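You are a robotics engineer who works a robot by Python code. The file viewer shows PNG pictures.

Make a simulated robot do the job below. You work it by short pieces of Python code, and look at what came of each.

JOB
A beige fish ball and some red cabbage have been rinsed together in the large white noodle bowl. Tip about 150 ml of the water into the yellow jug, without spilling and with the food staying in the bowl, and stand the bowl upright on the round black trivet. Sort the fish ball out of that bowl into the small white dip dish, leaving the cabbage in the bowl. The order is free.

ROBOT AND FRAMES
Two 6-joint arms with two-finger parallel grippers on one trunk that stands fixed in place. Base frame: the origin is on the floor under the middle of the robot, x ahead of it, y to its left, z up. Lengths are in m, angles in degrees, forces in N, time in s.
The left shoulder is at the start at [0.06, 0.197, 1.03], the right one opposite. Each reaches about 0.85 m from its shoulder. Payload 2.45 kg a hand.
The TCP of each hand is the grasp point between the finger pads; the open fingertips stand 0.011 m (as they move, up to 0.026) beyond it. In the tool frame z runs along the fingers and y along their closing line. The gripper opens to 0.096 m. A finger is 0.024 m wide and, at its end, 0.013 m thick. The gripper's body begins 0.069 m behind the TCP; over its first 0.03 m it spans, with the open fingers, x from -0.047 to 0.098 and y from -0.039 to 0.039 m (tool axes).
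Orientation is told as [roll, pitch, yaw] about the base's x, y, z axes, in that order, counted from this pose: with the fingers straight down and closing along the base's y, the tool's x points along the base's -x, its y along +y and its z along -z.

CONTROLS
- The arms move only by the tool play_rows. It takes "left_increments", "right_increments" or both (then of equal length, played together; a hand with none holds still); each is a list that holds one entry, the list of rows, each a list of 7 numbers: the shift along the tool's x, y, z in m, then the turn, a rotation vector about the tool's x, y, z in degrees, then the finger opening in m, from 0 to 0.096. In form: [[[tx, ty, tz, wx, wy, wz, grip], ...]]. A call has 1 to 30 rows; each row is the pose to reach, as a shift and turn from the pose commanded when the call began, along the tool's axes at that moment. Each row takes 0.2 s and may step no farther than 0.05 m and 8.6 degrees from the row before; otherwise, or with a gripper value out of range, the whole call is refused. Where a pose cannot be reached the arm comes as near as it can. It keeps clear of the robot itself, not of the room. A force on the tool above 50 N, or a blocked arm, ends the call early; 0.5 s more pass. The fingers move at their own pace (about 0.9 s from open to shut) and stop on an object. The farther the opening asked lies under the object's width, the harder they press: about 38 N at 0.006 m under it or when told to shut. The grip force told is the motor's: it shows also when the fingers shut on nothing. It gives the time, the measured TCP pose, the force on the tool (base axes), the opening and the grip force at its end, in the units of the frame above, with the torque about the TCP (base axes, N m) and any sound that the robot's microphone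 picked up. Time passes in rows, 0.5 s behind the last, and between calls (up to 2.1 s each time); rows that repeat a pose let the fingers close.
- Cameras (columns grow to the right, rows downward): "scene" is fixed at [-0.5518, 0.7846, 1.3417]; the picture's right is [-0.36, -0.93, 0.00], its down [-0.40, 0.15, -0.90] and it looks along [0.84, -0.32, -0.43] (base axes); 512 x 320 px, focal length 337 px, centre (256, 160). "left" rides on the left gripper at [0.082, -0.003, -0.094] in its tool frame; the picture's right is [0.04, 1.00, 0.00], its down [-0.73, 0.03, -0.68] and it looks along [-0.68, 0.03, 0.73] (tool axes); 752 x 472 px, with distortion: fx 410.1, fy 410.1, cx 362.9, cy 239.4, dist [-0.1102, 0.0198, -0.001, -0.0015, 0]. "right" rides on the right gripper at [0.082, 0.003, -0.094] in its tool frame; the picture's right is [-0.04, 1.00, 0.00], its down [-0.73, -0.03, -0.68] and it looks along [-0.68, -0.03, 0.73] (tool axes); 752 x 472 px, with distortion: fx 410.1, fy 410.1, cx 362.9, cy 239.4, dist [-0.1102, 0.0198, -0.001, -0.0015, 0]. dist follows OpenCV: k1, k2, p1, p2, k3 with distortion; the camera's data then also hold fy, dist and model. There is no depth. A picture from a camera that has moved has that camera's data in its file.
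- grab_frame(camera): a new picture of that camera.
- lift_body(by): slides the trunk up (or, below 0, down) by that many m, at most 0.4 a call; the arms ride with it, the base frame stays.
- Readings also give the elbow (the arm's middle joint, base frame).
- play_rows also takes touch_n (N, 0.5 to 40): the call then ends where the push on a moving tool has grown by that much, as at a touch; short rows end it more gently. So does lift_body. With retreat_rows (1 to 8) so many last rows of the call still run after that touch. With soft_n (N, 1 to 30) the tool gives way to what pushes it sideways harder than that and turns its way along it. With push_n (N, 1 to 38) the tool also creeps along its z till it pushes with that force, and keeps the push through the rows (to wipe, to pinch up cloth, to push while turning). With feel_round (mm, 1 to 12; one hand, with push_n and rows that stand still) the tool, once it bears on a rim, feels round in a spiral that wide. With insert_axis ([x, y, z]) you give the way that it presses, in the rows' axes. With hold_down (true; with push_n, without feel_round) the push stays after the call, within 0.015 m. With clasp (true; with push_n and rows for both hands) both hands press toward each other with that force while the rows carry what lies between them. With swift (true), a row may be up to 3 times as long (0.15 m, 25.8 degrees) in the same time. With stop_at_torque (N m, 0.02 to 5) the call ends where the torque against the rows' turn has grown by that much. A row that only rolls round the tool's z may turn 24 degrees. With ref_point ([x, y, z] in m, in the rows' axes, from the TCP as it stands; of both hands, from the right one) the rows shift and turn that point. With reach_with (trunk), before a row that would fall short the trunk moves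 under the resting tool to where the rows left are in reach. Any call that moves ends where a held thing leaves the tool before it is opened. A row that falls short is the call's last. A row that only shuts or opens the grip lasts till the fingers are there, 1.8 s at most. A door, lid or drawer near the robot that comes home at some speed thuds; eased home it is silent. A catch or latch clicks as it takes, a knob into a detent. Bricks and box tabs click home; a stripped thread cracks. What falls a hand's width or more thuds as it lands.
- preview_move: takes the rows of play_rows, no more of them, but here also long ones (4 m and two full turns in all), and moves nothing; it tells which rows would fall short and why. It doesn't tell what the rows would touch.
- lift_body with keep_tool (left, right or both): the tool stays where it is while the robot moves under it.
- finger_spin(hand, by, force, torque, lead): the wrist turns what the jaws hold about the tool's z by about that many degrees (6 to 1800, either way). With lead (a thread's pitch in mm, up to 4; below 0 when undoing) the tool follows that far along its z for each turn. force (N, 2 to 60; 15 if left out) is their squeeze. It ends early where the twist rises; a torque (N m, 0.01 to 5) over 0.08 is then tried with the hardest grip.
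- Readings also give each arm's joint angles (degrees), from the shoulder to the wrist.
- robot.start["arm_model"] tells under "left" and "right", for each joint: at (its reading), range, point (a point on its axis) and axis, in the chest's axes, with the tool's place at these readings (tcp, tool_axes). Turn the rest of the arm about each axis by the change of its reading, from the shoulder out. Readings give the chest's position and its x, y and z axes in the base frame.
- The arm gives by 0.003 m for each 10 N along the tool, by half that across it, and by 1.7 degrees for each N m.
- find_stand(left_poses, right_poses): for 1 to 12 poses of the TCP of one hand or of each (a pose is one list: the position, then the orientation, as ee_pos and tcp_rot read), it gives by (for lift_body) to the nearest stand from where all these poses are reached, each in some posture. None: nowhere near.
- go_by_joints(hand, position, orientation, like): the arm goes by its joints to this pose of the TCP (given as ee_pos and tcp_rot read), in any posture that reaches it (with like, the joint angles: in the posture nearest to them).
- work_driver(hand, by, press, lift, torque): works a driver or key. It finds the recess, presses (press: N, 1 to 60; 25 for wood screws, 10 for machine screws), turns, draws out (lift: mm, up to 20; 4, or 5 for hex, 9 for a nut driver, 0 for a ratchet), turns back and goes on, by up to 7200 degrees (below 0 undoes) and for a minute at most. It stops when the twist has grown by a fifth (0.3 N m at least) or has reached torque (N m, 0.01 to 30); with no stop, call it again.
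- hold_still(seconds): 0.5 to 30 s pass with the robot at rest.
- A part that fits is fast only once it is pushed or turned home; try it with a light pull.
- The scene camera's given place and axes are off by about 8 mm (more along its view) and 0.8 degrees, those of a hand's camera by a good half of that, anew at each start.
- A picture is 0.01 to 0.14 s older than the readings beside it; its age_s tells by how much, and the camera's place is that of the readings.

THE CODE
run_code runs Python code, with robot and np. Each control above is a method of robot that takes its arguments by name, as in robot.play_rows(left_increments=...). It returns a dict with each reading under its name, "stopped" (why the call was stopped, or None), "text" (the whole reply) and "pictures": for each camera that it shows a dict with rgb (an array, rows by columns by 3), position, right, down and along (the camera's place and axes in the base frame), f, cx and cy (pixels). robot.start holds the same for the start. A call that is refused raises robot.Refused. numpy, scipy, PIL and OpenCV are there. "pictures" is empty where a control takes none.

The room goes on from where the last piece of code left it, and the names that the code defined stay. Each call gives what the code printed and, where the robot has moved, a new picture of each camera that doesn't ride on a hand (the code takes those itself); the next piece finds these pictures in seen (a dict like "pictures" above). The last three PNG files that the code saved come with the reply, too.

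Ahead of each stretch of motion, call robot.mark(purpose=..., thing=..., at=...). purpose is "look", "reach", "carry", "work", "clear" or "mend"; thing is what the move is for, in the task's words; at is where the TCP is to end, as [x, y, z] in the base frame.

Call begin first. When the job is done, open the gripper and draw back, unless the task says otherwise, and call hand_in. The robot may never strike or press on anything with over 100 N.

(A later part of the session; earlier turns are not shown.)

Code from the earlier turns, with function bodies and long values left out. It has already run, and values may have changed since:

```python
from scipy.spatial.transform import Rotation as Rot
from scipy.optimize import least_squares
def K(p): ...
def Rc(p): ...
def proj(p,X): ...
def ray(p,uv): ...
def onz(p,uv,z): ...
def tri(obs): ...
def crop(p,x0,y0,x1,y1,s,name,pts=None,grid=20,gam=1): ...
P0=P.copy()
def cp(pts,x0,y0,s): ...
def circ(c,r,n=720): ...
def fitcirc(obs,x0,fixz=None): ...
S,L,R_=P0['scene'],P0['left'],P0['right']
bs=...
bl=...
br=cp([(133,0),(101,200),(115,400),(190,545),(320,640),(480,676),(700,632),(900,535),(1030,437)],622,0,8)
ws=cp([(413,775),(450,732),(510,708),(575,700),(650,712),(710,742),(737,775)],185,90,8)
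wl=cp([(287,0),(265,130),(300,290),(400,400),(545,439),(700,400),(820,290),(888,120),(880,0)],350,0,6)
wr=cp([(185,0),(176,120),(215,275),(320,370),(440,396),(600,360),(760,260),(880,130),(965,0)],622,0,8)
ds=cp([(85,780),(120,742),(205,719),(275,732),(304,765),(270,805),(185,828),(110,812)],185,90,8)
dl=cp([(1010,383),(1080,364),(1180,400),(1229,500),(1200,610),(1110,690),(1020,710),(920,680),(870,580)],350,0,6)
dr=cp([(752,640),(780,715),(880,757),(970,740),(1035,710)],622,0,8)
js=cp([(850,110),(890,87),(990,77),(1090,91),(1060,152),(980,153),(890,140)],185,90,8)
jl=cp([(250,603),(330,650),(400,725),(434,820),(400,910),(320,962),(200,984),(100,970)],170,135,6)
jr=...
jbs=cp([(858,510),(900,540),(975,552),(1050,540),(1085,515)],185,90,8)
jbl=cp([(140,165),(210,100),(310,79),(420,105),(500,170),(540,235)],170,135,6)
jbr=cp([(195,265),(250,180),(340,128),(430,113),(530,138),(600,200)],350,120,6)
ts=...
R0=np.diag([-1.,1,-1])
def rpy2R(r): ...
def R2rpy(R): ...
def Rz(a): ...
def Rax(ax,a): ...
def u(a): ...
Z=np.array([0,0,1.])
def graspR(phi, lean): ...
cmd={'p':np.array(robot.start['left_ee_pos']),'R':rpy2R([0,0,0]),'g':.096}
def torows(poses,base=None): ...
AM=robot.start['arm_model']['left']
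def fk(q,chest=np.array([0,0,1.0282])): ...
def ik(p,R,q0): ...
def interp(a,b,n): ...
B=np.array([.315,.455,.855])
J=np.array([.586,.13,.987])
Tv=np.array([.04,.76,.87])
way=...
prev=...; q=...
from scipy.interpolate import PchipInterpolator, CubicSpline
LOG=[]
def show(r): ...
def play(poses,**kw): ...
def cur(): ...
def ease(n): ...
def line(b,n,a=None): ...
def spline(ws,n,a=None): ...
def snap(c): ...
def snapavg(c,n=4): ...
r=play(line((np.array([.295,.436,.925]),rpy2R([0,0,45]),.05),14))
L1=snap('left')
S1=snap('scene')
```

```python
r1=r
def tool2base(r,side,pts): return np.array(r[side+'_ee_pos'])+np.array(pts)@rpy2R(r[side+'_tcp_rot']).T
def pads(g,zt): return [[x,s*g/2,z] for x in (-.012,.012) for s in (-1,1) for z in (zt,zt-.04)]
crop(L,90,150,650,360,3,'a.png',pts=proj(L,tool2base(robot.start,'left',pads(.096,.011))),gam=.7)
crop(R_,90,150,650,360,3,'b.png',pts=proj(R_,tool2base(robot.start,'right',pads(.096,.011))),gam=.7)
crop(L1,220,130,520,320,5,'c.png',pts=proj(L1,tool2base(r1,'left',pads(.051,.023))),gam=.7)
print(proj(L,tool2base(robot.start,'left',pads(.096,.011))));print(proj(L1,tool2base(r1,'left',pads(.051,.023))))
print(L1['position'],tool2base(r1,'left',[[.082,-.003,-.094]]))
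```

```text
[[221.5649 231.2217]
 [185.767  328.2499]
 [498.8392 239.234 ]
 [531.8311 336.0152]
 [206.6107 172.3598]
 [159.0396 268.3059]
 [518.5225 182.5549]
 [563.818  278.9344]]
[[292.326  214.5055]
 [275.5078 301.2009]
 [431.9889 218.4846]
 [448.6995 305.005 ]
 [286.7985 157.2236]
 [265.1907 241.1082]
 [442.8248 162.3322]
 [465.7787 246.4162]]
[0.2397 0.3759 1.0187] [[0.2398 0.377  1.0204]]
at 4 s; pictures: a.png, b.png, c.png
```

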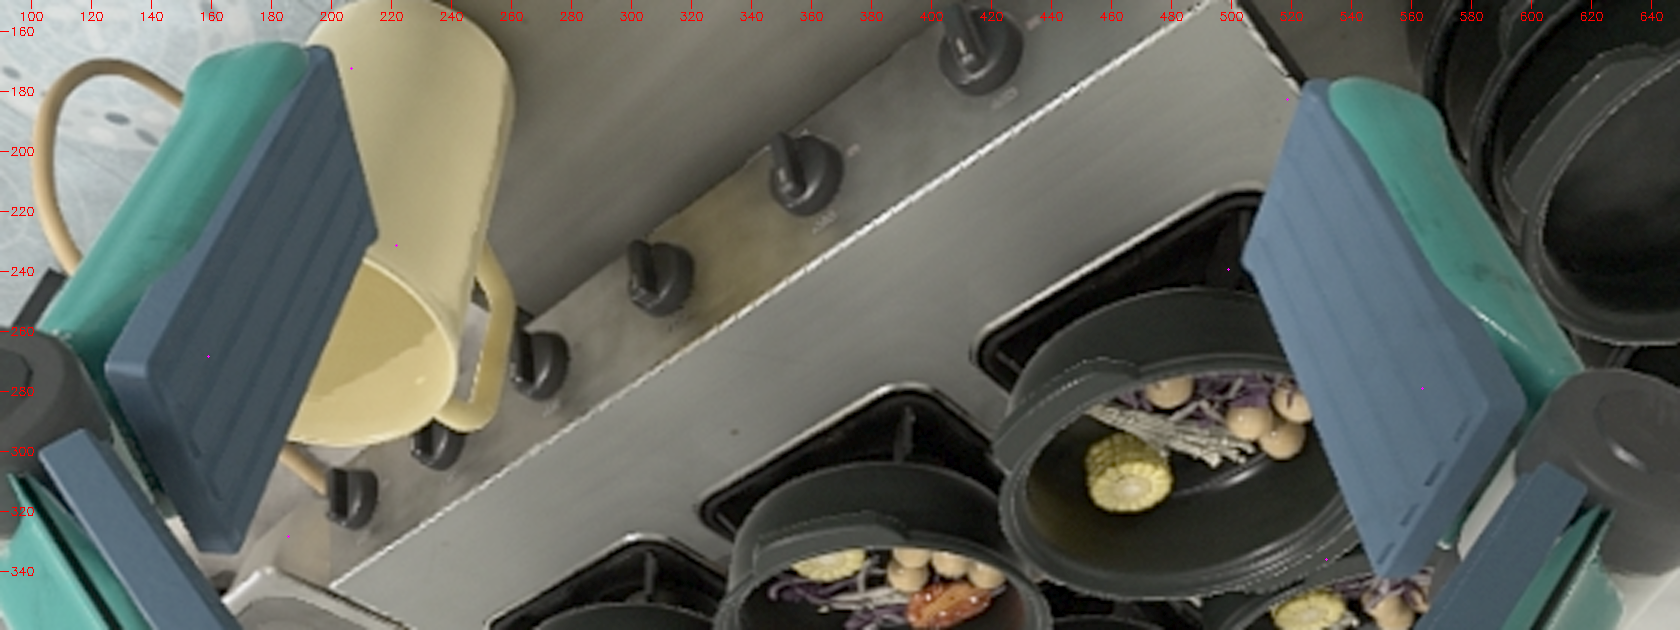

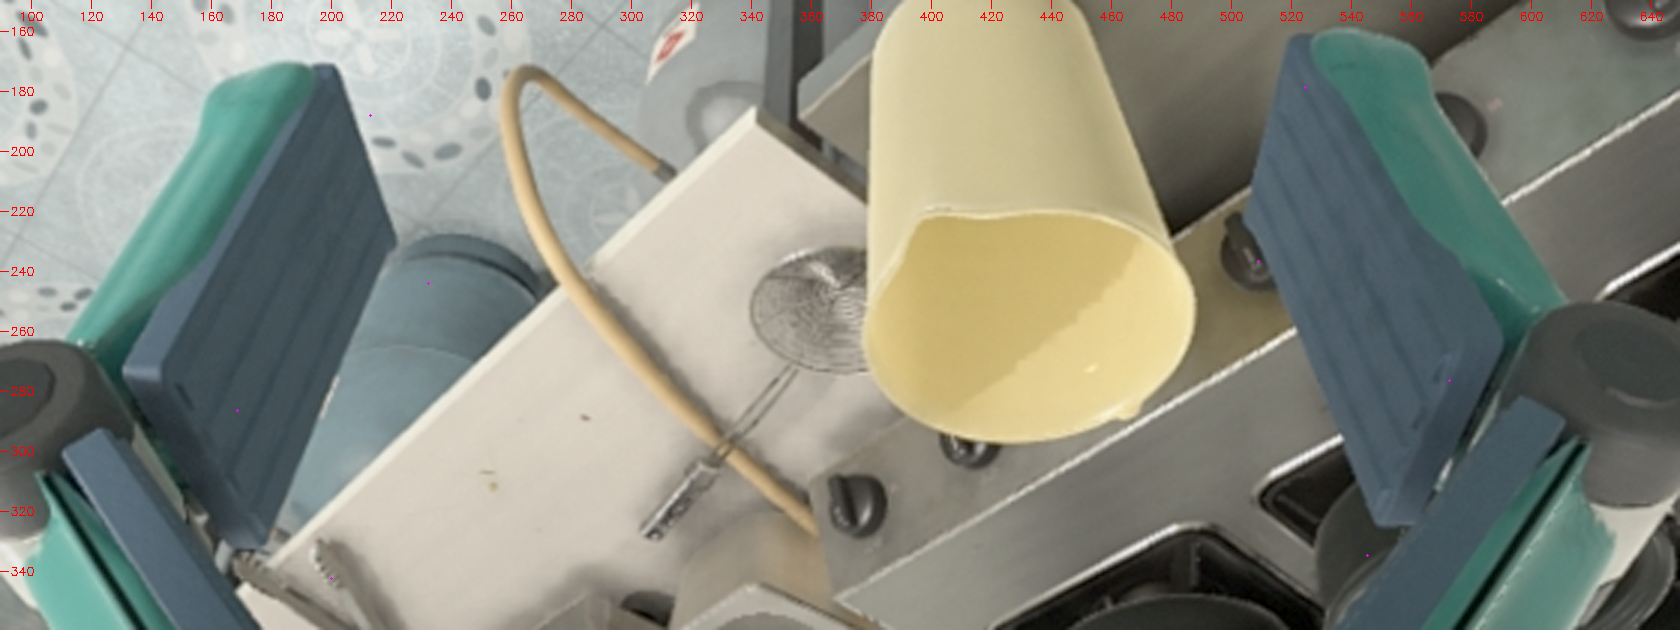

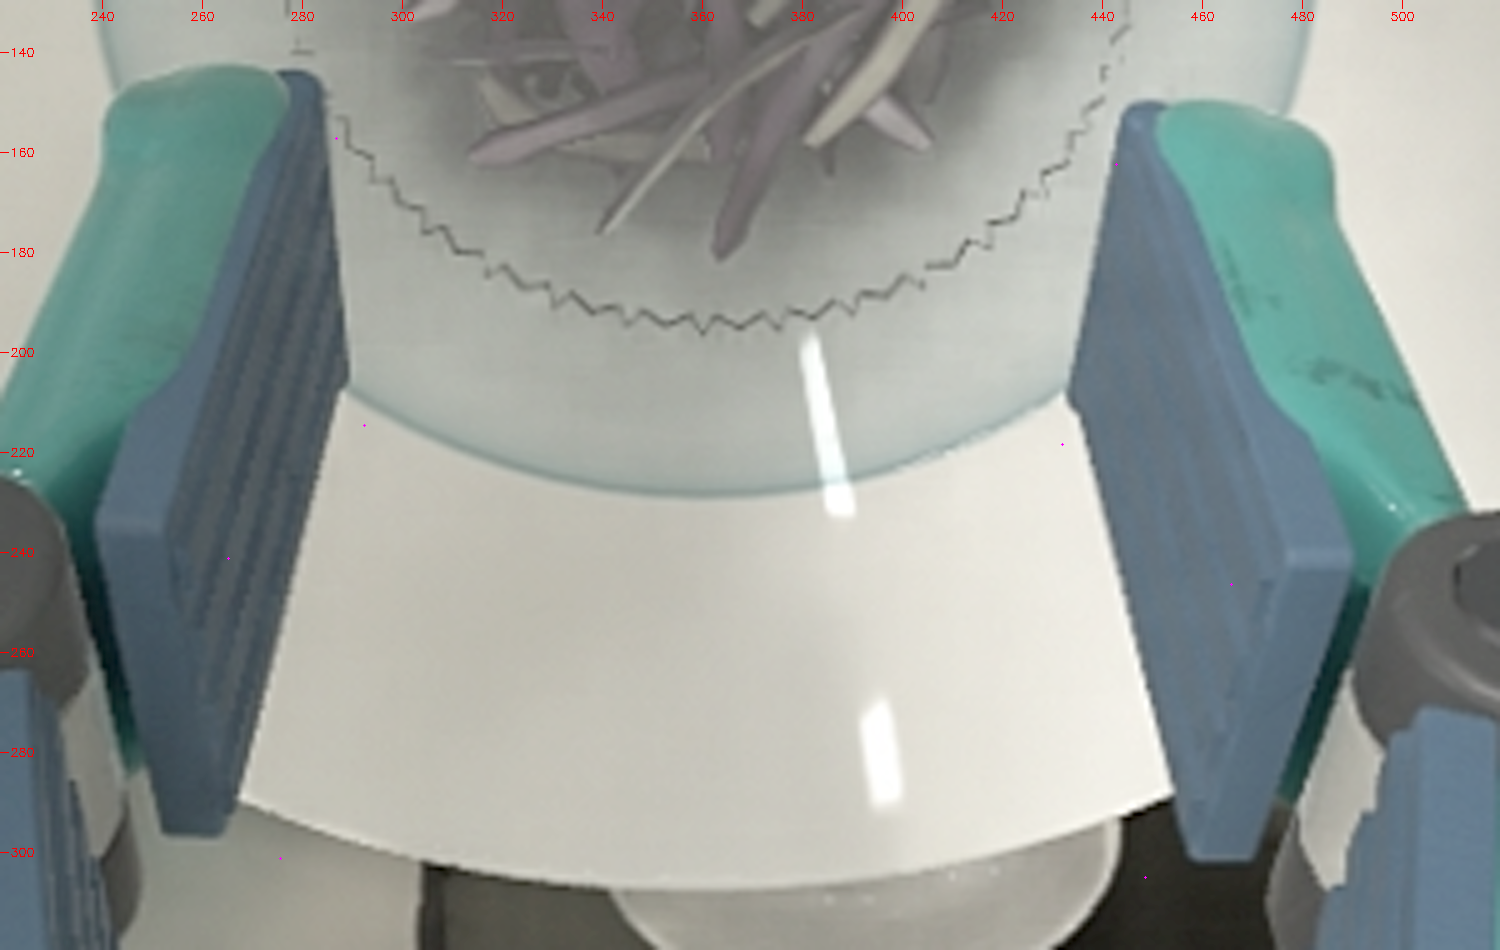

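```python
from scipy.ndimage import map_coordinates, gaussian_filter
def refine(p,c,r,ang,w=3,sign=-1,ch=None,thr=4,sig=.6):
    g=p['rgb'].astype(float); g=g.mean(2) if ch is None else g@np.array(ch); g=gaussian_filter(g,sig)
    out=[]
    for a in ang:
        X=np.array(c)+r*u(a); q=proj(p,[X,X+1e-4*u(a+90),X+1e-4*u(a)]); t=q[1]-q[0];t/=np.linalg.norm(t);n=np.array([t[1],-t[0]])
        if n@(q[2]-q[0])<0:n=-n
        s=np.arange(-w,w+.01,.1);pts=q[0]+s[:,None]*n
        if pts.min()<1 or pts[:,0].max()>g.shape[1]-2 or pts[:,1].max()>g.shape[0]-2: continue
        v=map_coordinates(g,[pts[:,1],pts[:,0]],order=3);d=sign*np.gradient(v)*10;i=d.argmax()
        if d[i]>thr and 0<i<len(s)-1: out.append(pts[i])
    return np.array(out)
def auto(p,uv,x0,ang=np.arange(0,360,10),**kw):
    x,e=fitcirc([(p,uv,1)],x0,fixz=x0[2]); return refine(p,[x[0],x[1],x0[2]],x[3],ang,**kw)
bl1=cp([(395,0),(320,110),(293,240),(315,360),(365,450),(600,604),(720,616),(850,598),(1075,455),(1128,350),(1149,240),(1120,110),(1045,0)],0,0,2)
wl1=cp([(720,12),(580,60),(500,150),(476,235),(620,436),(720,460),(820,440),(968,240),(940,140),(850,50)],0,0,2)
dl1=cp([(686,618),(720,650),(780,664),(850,645),(887,600)],0,0,2)
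tl1=cp([(1495,315),(1440,370),(1395,435),(1376,500),(1395,545),(1450,569),(1495,569)],0,0,2)
b0=[.315,.455,.855,.096];w0=[.315,.455,.82,.065]
PICS={'S':(S,'scene'),'L':(L,'left'),'R':(R_,'right'),'L1':(L1,'left')}
CO=[('bowl','S',auto(S,bs,b0,w=1.5)),('bowl','L',auto(L,bl,b0,w=2)),('bowl','R',auto(R_,br,b0,w=2)),('bowl','L1',auto(L1,bl1,b0,w=2,thr=12)),
('water','S',ws),('water','L',auto(L,wl,w0,w=2,sign=1,ch=[1,0,0])),('water','R',auto(R_,wr,w0,w=2,sign=1,ch=[1,0,0])),('water','L1',auto(L1,wl1,w0,w=2,sign=1,ch=[1,0,0],thr=8)),
('dish','S',ds),('dish','L',dl),('dish','R',dr),('dish','L1',dl1),('jug','S',js),('jug','L',jl),('jug','R',jr),('jb','S',jbs),('jb','L',jbl),('jb','R',jbr),('triv','S',ts),('triv','L1',tl1)]
PO=[('ball','L',cp([(510,25)],350,0,6)[0]),('ball','S',cp([(629,797)],185,90,8)[0]),('ball','L1',cp([(583,437)],250,0,5)[0]),
('sc','L',np.array([498,146.5])),('sc','R',cp([(965,978)],622,0,8)[0]),('sc','S',cp([(287,510)],185,90,8)[0]),('sc','L1',cp([(597,798)],0,0,2)[0]),
('sp','L',cp([(572,131)],170,135,6)[0]),('sp','R',cp([(674,159)],350,120,6)[0]),
('sp2','L',cp([(134,630)],350,0,6)[0]),('sp2','L1',cp([(269,296)],0,0,2)[0]),
('cb1','L',cp([(463,233)],350,0,6)[0]),('cb1','R',cp([(377,130)],622,0,8)[0]),('cb1','L1',cp([(258,666)],250,0,5)[0]),
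('cb2','L',cp([(540,278)],350,0,6)[0]),('cb2','R',cp([(452,182)],622,0,8)[0]),('cb2','L1',cp([(320,805)],250,0,5)[0])]
PAD=[('left',.096,0,cp([(331,48),(378,236),(147,372),(238,553),(1308,82),(1242,262),(1487,405),(1378,578)],90,150,3)),
('right',.096,0,cp([(335,66),(397,243),(162,375),(263,546),(1290,36),(1245,222),(1466,346),(1377,526)],90,150,3)),
('left',.0511,1,cp([(323,75),(350,383),(165,532),(226,836),(1120,104),(1067,400),(1286,562),(1190,860)],220,130,5))]
def toolcam(p,sgn):
    q=dict(p);M=Rc(p)@R0; q['right'],q['down'],q['along']=M; q['position']=np.array([.082,sgn*.003,-.0925]);return q
TC={'left':toolcam(L,-1),'right':toolcam(R_,1)}
def corr(p,e):
    q=dict(p);M=Rc(p);U,_,V=np.linalg.svd(M);M=U@V;q['position']=p['position']+e[:3]@M;M=Rot.from_rotvec(e[3:]).as_matrix()@M;q['right'],q['down'],q['along']=M;return q
def cres(p,uv,c,r):
    Q=onz(p,uv,c[2]);rad=Q[:,:2]-c[:2];n=np.linalg.norm(rad,axis=1)
    Q2=np.c_[c[:2]+rad/n[:,None]*r,np.full(len(Q),c[2])];t=np.c_[-rad[:,1],rad[:,0],np.zeros(len(Q))]/n[:,None]
    a=proj(p,Q2);b=proj(p,Q2+t*1e-4)-a;b/=np.linalg.norm(b,axis=1)[:,None];d=uv-a;return d[:,0]*b[:,1]-d[:,1]*b[:,0]
V={'scene':np.zeros(6),'left':np.zeros(6),'right':np.zeros(6),'bowl':np.array(b0),'water':np.array(w0),'dish':np.array([.403,.587,.805,.043]),'jug':np.array([.586,.13,.988,.069]),'jb':np.array([.586,.13,.78,.058]),'triv':np.array([.074,.748,.8,.086]),'pad':np.array([.012,.044,.023,0,.011])}
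def BA():
    global V
    for k in PICS: V.setdefault('p_'+k,np.zeros(6))
    for n in set(o[0] for o in PO):
        if n not in V: V[n]=tri([(PICS[k][0],uv) for m,k,uv in PO if m==n])[0]
    keys=list(V);ix=np.cumsum([0]+[len(V[k]) for k in keys])
    def un(x): return {k:x[ix[i]:ix[i+1]] for i,k in enumerate(keys)}
    def f(x,pr=False):
        v=un(x);C={k:corr(p,v[c]+v['p_'+k]) for k,(p,c) in PICS.items()};o=[]
        for n,k,uv in CO:
            e=cres(C[k],uv,v[n][:3],v[n][3]);o.append(e/.5)
            if pr:print(n,k,len(e),np.sqrt(np.mean(e**2)).round(2),end='; ')
        for n,k,uv in PO:
            e=proj(C[k],v[n])[0]-uv;o.append(e/.6)
            if pr:print(n,k,e.round(1),end='; ')
        w,l,zt1,dy,zt0=v['pad']
        for c,g,i,uv in PAD:
            zt=[zt0,zt1][i];X=[[xx,s*(g/2+dy),z] for s in(-1,1) for z in (zt,zt-l) for xx in (w,-w)]
            e=(proj(corr(TC[c],v[c]),X)-uv).ravel();o.append(e/2.5)
            if pr:print('pad',np.sqrt(np.mean(e**2)).round(2),end='; ')
        e=proj(C['S'],tool2base(r1,'left',[[0,.033,zt1-.004],[.009,.0385,zt1]]));e=np.array([e[0,0],e[1,1]])-cp([(453,667)],185,60,6)[0];o.append(e/.7)
        if pr:print('finger',e)
        o+=[(v['pad']-[.012,.044,.023,0,.011])/[.001,.005,.002,.001,.0007],(v['water'][:2]-v['bowl'][:2])/.0002,(v['jug'][:2]-v['jb'][:2])/.001]
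        for c,s in (('scene',1),('left',.55),('right',.55)): o.append(v[c]/(s*np.array([.005,.005,.008,.009,.009,.009])))
        for k in PICS:o.append(v['p_'+k]/np.array([.0005]*3+[.0015]*3))
        return np.concatenate(o)
    s=least_squares(f,np.concatenate([V[k] for k in keys]),loss='soft_l1',x_scale=.01,max_nfev=40);f(s.x,True);V=un(s.x)
    sd=un(np.sqrt(np.diag(np.linalg.pinv(s.jac.T@s.jac))))
    for k in keys:
        if not k.startswith('p_'):print(k,V[k],sd[k])
BA()
```

```text
bowl S 36 0.2; bowl L 22 0.29; bowl R 14 0.21; bowl L1 21 0.33; water S 7 0.33; water L 22 0.19; water R 17 0.31; water L1 28 0.16; dish S 8 0.36; dish L 9 0.4; dish R 5 0.15; dish L1 5 0.67; jug S 7 0.24; jug L 8 0.28; jug R 11 0.35; jb S 5 0.25; jb L 6 0.31; jb R 6 0.12; triv S 14 0.38; triv L1 7 1.08; ball L [-0.7 -0.4]; ball S [0.5 0.6]; ball L1 [0.  0.3]; sc L [ 0.3 -0.6]; sc R [-0.9 -0.2]; sc S [-0.6  0.2]; sc L1 [-0.1  0.4]; sp L [0. 0.]; sp R [-0. -0.]; sp2 L [-0.1 -0. ]; sp2 L1 [0. 0.]; cb1 L [-1.2  0.8]; cb1 R [-0.1 -0.8]; cb1 L1 [0.2 0.2]; cb2 L [-2.1  0.4]; cb2 R [-0.1 -0.1]; cb2 L1 [0.3 0.1]; pad 1.77; pad 1.8; pad 2.04; finger [0.129  0.2075]
scene [ 0.0029 -0.0037  0.0049 -0.0071  0.0052  0.0021] [0.0037 0.0034 0.0041 0.0035 0.0039 0.0035]
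left [-0.0014  0.0019  0.0053 -0.0044 -0.0087 -0.0018] [0.0004 0.0006 0.0014 0.002  0.0028 0.0023]
right [ 0.0013  0.0041  0.0024 -0.0059  0.0024  0.0015] [0.0005 0.0007 0.0015 0.0029 0.0027 0.0022]
bowl [0.3159 0.4561 0.8592 0.0951] [0.0009 0.0008 0.0015 0.0003]
water [0.316  0.4561 0.8212 0.0643] [0.0009 0.0008 0.0016 0.0002]
dish [0.4041 0.5886 0.8033 0.0428] [0.0012 0.0013 0.0019 0.0003]
jug [0.5914 0.1313 0.9832 0.0697] [0.0018 0.0011 0.0019 0.0004]
jb [0.5913 0.1315 0.7758 0.0599] [0.0019 0.0012 0.0026 0.0007]
triv [0.107  0.7438 0.79   0.0894] [0.0015 0.0017 0.0018 0.0006]
pad [0.0117 0.0426 0.0242 0.0008 0.011 ] [0.0003 0.0006 0.0008 0.0005 0.0007]
sp2 [0.4512 0.3734 0.7732] [0.0024 0.001  0.0033]
ball [0.2964 0.4391 0.8172] [0.0012 0.0013 0.0037]
cb2 [0.3487 0.4519 0.8129] [0.0012 0.0012 0.0024]
sp [0.5497 0.2014 0.77  ] [0.0025 0.0013 0.0037]
sc [0.4454 0.5357 0.8938] [0.0015 0.0013 0.0018]
cb1 [0.3406 0.4351 0.8133] [0.0012 0.001  0.0024]
at 4 s; pictures: none, as the robot has not moved
```

```python
def C(k): p,c=PICS[k]; return corr(p,V[c]+V['p_'+k])
c=C('L1');a=ray(c,cp([(463,437),(704,437),(583,308),(583,566)],250,0,5));d=np.linalg.norm(V['ball']-c['position'])
print('dia',d*np.linalg.norm(a[0]-a[1]),d*np.linalg.norm(a[2]-a[3]))
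Sa=snapavg('scene',8)
pts=[]
for z in (.81,.815,.82): 
    X=onz(c,cp([(583,437)],250,0,5),z)[0];print(X,proj(C('S'),X))
X=onz(c,cp([(583,437)],250,0,5),.815)[0];cs=C('S')
pts=proj(cs,[X+.012*(np.cos(t)*cs['right']+np.sin(t)*cs['down']) for t in np.linspace(0,6.28,24)])
crop(Sa,235,170,285,200,24,'a.png',pts=pts,grid=5)
La=snapavg('left',6);crop(La,290,45,440,190,7,'b.png',gam=.55)
```

```text
dia 0.023871181238358154 0.024619927263989493
[0.2982 0.4411 0.81  ] [[262.7524 191.625 ]]
[0.2969 0.4396 0.815 ] [[263.3756 190.3431]]
[0.2956 0.4381 0.82  ] [[264.0019 189.0545]]
at 4 s; pictures: a.png, b.png
```

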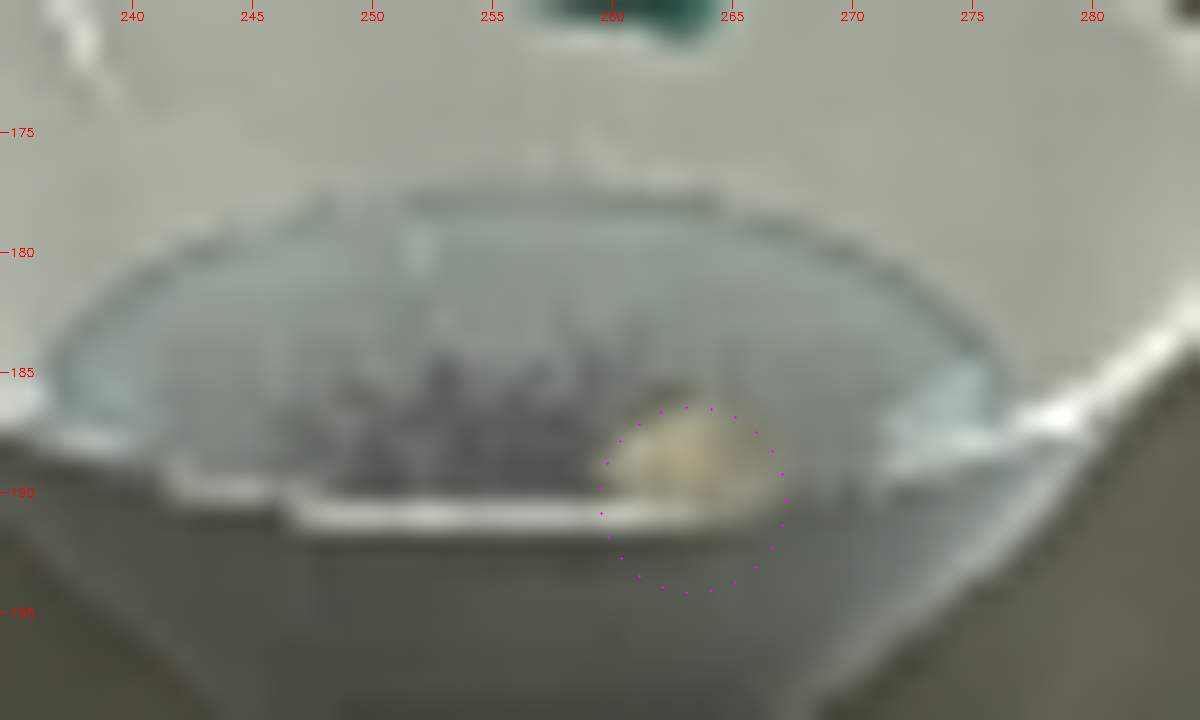

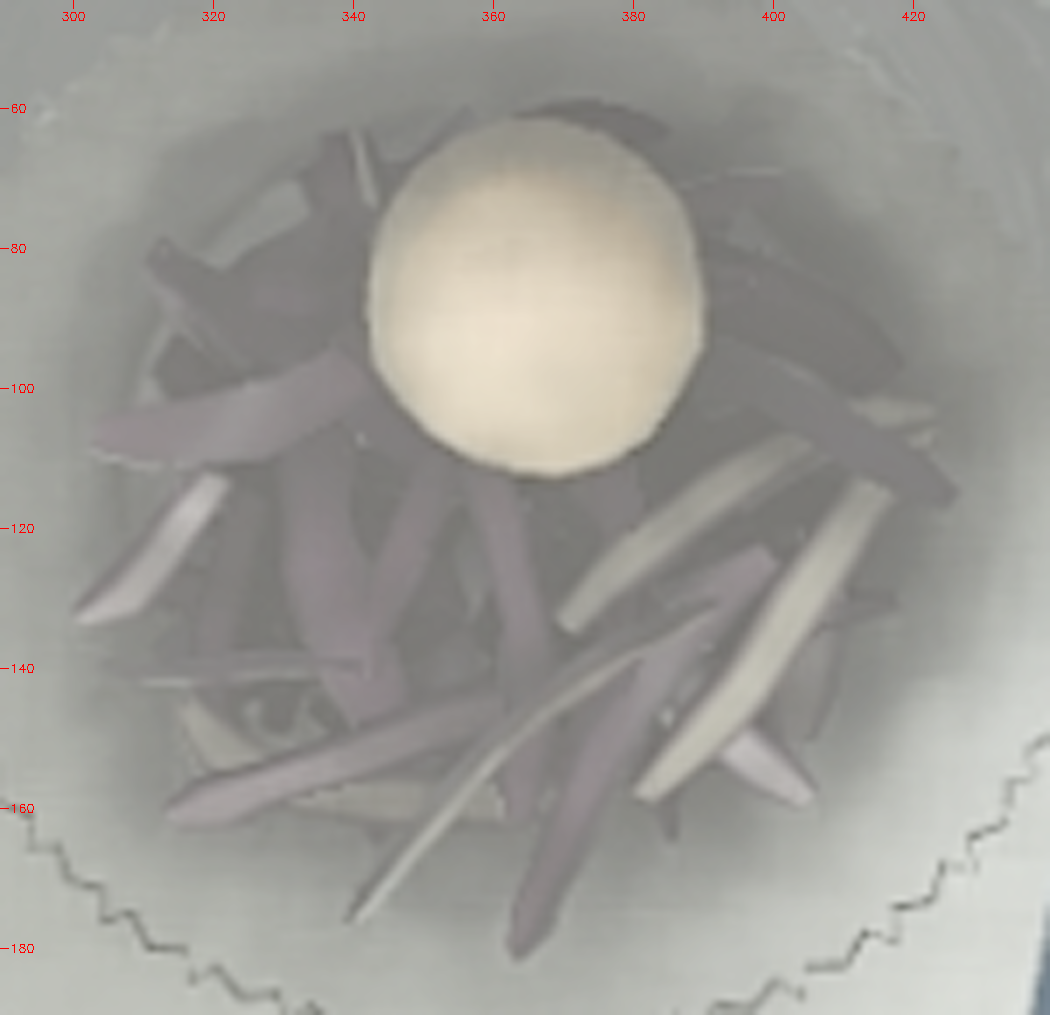

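```python
robot.mark(purpose='reach',thing='beige fish ball',at=[.2952,.4378,.8365])
ps=line((np.array([.2952,.4378,.8365]),rpy2R([0,0,45]),.036),9)
ps=[(p,R,.036) for p,R,g in ps]
r=play(ps);show(r);r2=r
L2=snap('left');S2=snapavg('scene')
crop(L2,0,0,752,472,2,'a.png',grid=50,pts=proj(corr(L2,V['left']),V['ball']));crop(S2,215,140,305,215,10,'c.png')
```

```text
{'stopped': None, 'clock': 6.0, 'left_ee_pos': [0.2962, 0.4384, 0.837], 'left_tcp_rot': [-0.2, 0.1, 44.8], 'left_ft_force': [0.4, 0.3, -0.5], 'left_moment': [-0.03, 0.01, 0.01], 'left_opening': 0.0355, 'left_finger_force': 0.0, 'left_joint angles': [42.6, 14.3, 0.0, 128.0, -32.4, 27.7, 29.8], 'chest position': [0.0001, -0.0, 1.0282]}
at 7 s; pictures: scene, a.png, c.png
```

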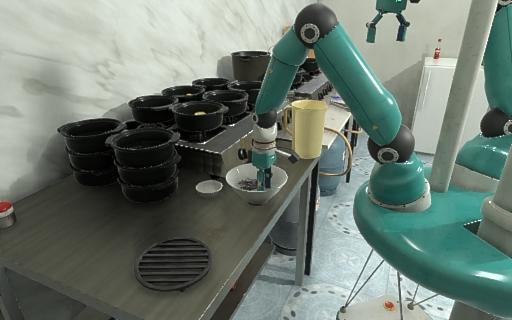

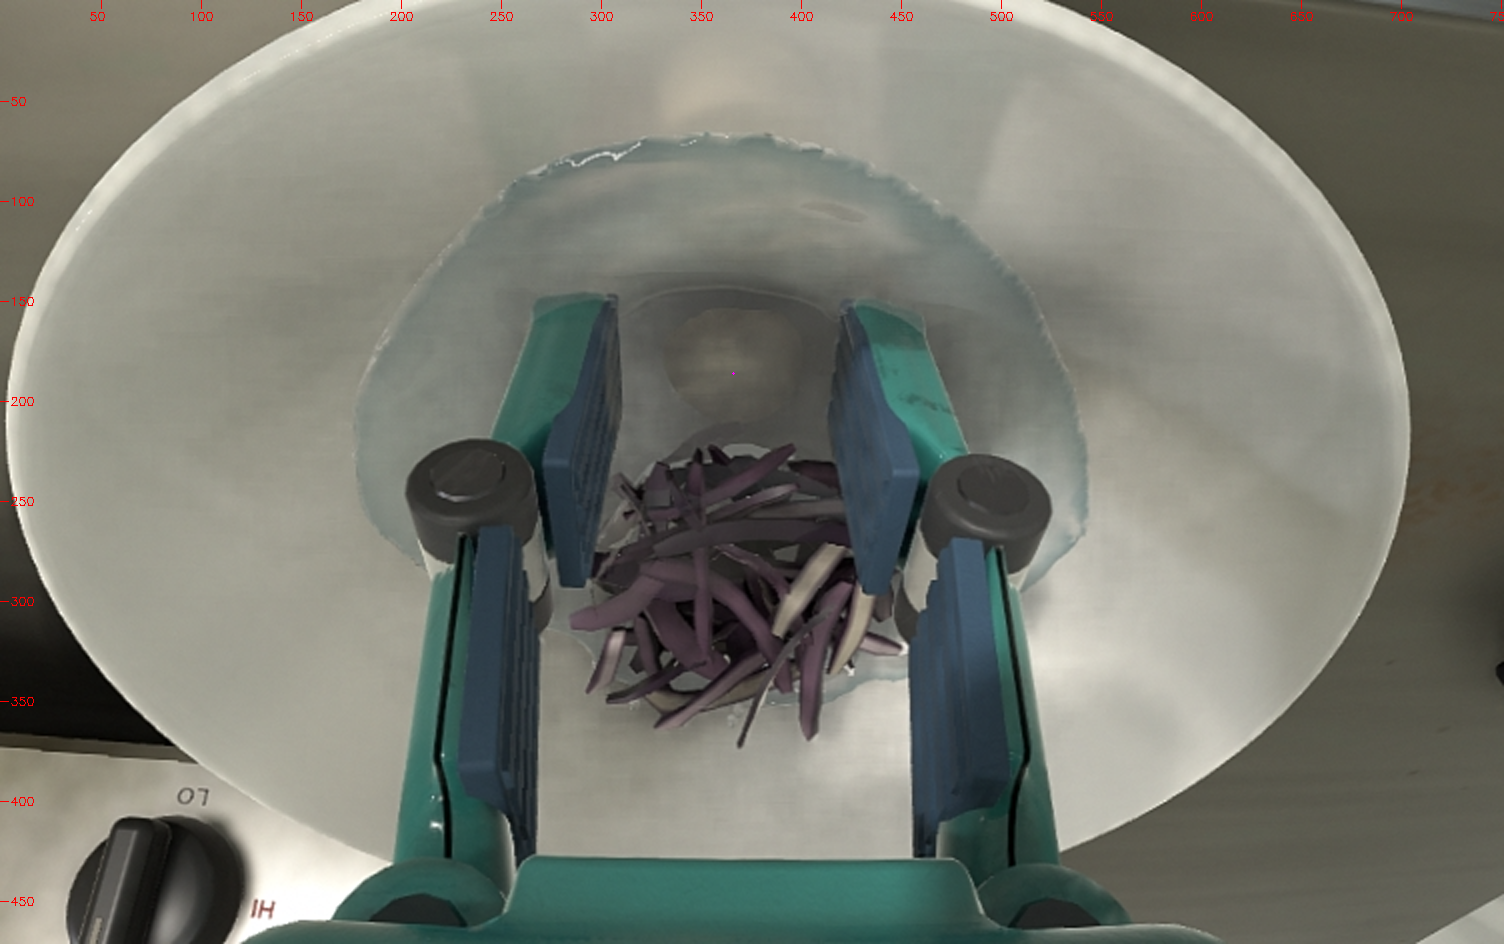

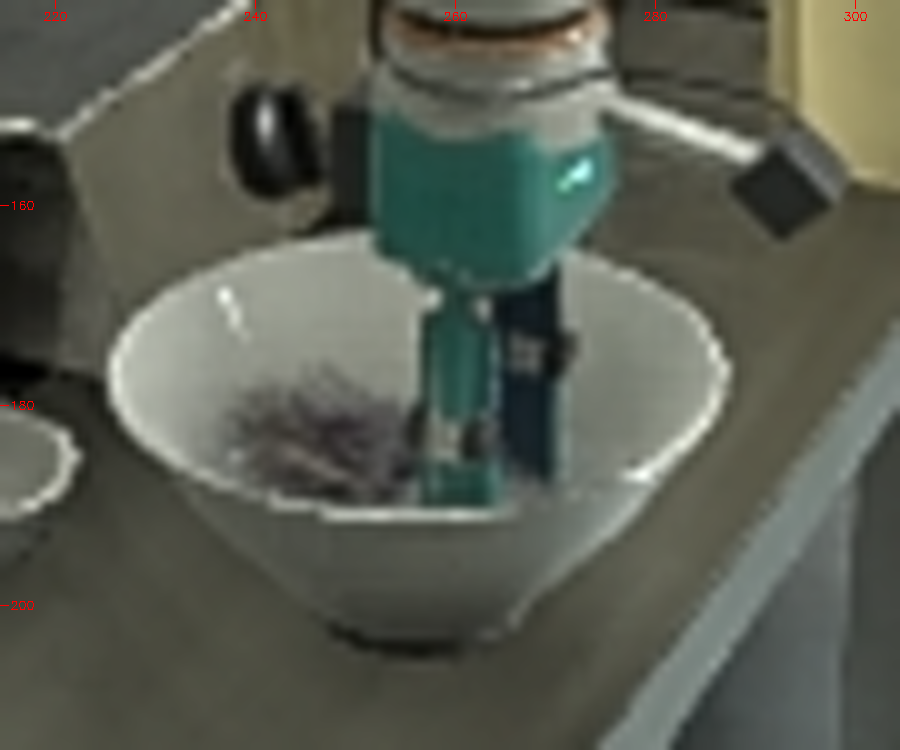

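```python
L3=snap('left');S3=snapavg('scene');R3=snap('right')
print(proj(corr(L3,V['left']),V['ball']))
crop(L3,0,0,752,472,2,'a.png',grid=50,pts=proj(corr(L3,V['left']),np.r_[circ(V['bowl'][:3],V['bowl'][3],90),circ(V['water'][:3],V['water'][3],90)]));crop(S3,205,140,305,225,10,'c.png');crop(R3,622,0,752,130,7,'b.png')
```

```text
[[366.5649 185.608 ]]
at 8 s; pictures: a.png, c.png, b.png
```

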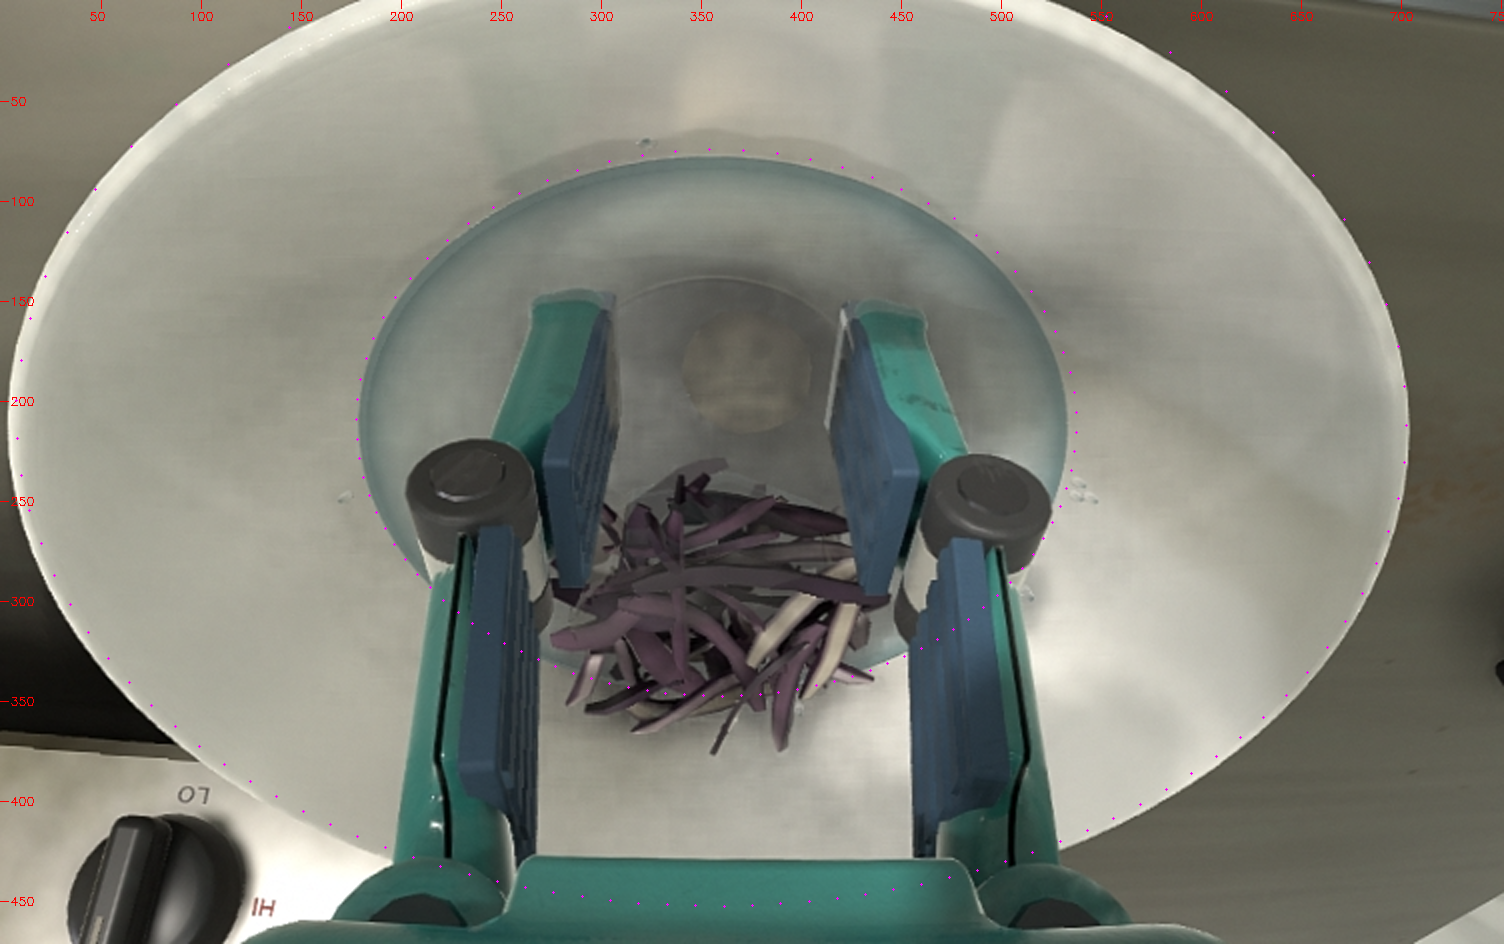

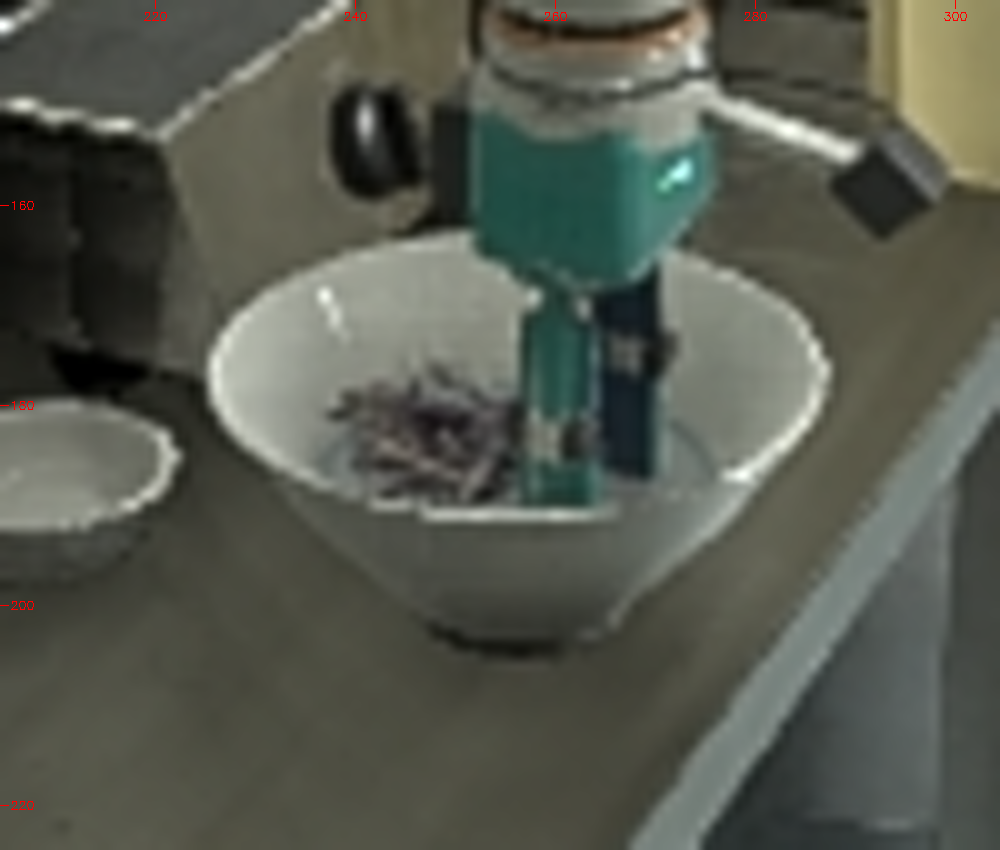

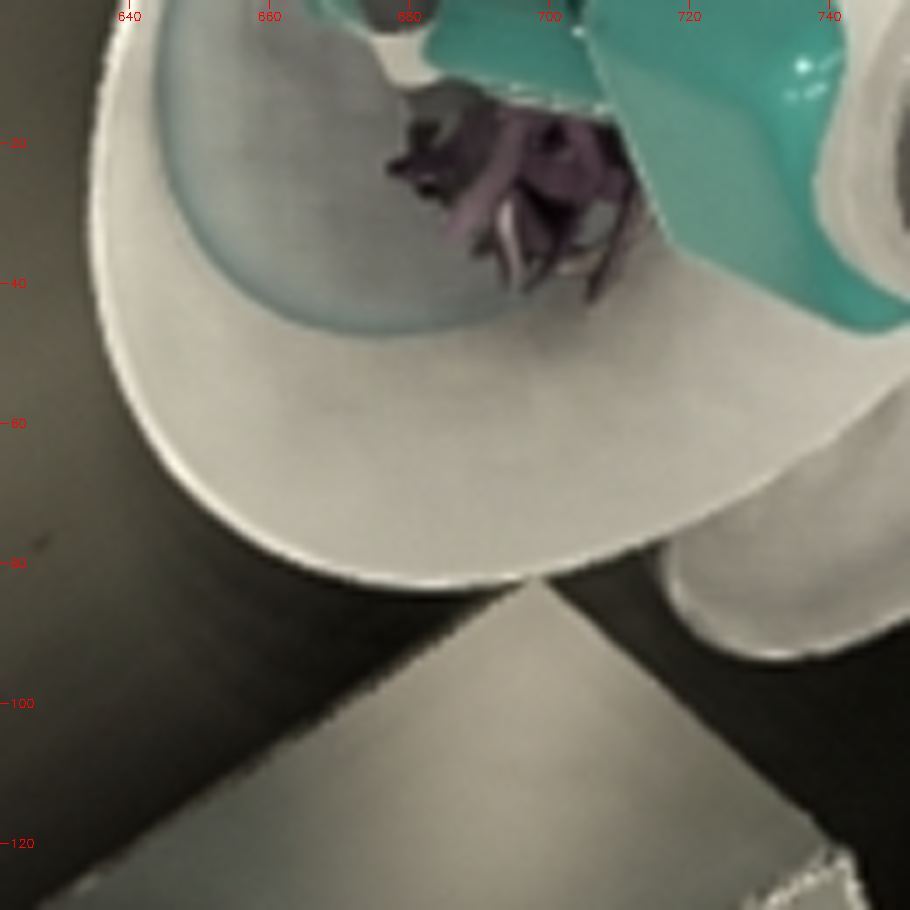

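```python
L3=snapavg('left',8)
q=dict(L3);a=L3['rgb'].astype(float);q['rgb']=np.clip((a-65)*4,0,255).astype(np.uint8)
crop(q,255,120,475,260,7,'a.png',grid=10)
PICS['L3']=(L3,'left')
c3=corr(L3,V['left'])
e=refine(c3,V['bowl'][:3],V['bowl'][3]+.0005,np.r_[np.arange(85,200,6),np.arange(250,365,6)],w=6,thr=12);print(len(e));CO.append(('bowl','L3',e))
BA()
c3=C('L3')
w3=refine(c3,V['water'][:3]-[0,0,.0013],V['water'][3]-.001,np.arange(140,315,6),w=4,sign=1,ch=[1,0,0],thr=4)
wr3=refine(corr(R3,V['right']+V['p_R']),V['water'][:3]-[0,0,.0013],V['water'][3]-.001,np.arange(-70,15,8),w=2,sign=1,ch=[1,0,0],thr=4)
print(fitcirc([(c3,w3,1),(C('R'),wr3,1)],V['water']))
crop(Sa,220,170,295,210,18,'b.png',grid=5,gam=.7,pts=proj(C('S'),np.r_[circ([*V['bowl'][:2],.774],.032,40),circ([*V['bowl'][:2],.821],.069,60)]))
```

```text
32
bowl S 36 0.2; bowl L 22 0.27; bowl R 14 0.21; bowl L1 21 0.33; water S 7 0.33; water L 22 0.2; water R 17 0.32; water L1 28 0.16; dish S 8 0.36; dish L 9 0.41; dish R 5 0.18; dish L1 5 0.67; jug S 7 0.25; jug L 8 0.28; jug R 11 0.35; jb S 5 0.25; jb L 6 0.3; jb R 6 0.13; triv S 14 0.38; triv L1 7 1.09; bowl L3 32 0.21; ball L [-0.7 -0.4]; ball S [0.5 0.6]; ball L1 [0.  0.3]; sc L [ 0.3 -0.6]; sc R [-1.  -0.2]; sc S [-0.6  0.2]; sc L1 [-0.1  0.4]; sp L [0. 0.]; sp R [-0. -0.]; sp2 L [-0.1 -0. ]; sp2 L1 [0. 0.]; cb1 L [-1.2  0.8]; cb1 R [-0.1 -0.7]; cb1 L1 [0.2 0.2]; cb2 L [-2.1  0.4]; cb2 R [-0.1 -0.1]; cb2 L1 [0.3 0.1]; pad 1.77; pad 1.81; pad 2.03; finger [0.0986 0.4216]
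scene [ 0.0028 -0.0044  0.0067 -0.007   0.005   0.0018] [0.0037 0.0035 0.004  0.0035 0.0038 0.0035]
left [-0.0014  0.002   0.0055 -0.0052 -0.0088 -0.0023] [0.0004 0.0006 0.0014 0.0017 0.0024 0.0023]
right [ 0.0013  0.0041  0.0025 -0.006   0.0022  0.001 ] [0.0005 0.0007 0.0015 0.0029 0.0026 0.0022]
bowl [0.3159 0.456  0.8599 0.0949] [0.0008 0.0007 0.0015 0.0002]
water [0.316  0.4559 0.822  0.0642] [0.0008 0.0007 0.0015 0.0002]
dish [0.404  0.5882 0.8041 0.0427] [0.0011 0.0012 0.0018 0.0003]
jug [0.591  0.1315 0.9835 0.0696] [0.0017 0.001  0.0019 0.0003]
jb [0.5909 0.1318 0.7765 0.0598] [0.0019 0.0011 0.0025 0.0007]
triv [0.1076 0.7432 0.7909 0.0892] [0.0014 0.0016 0.0017 0.0006]
pad [0.0117 0.0426 0.0241 0.0007 0.011 ] [0.0003 0.0006 0.0008 0.0005 0.0007]
sp2 [0.4509 0.3734 0.774 ] [0.0023 0.0009 0.0032]
ball [0.2965 0.4389 0.8181] [0.0012 0.0012 0.0036]
cb2 [0.3487 0.4517 0.8138] [0.0012 0.0011 0.0023]
sp [0.5493 0.2016 0.7707] [0.0024 0.0012 0.0036]
sc [0.4453 0.5353 0.8944] [0.0014 0.0013 0.0017]
cb1 [0.3406 0.435  0.8142] [0.0012 0.001  0.0023]
(array([0.3155, 0.4551, 0.8208, 0.0629]), 0.17)
at 8 s; pictures: a.png, b.png
```

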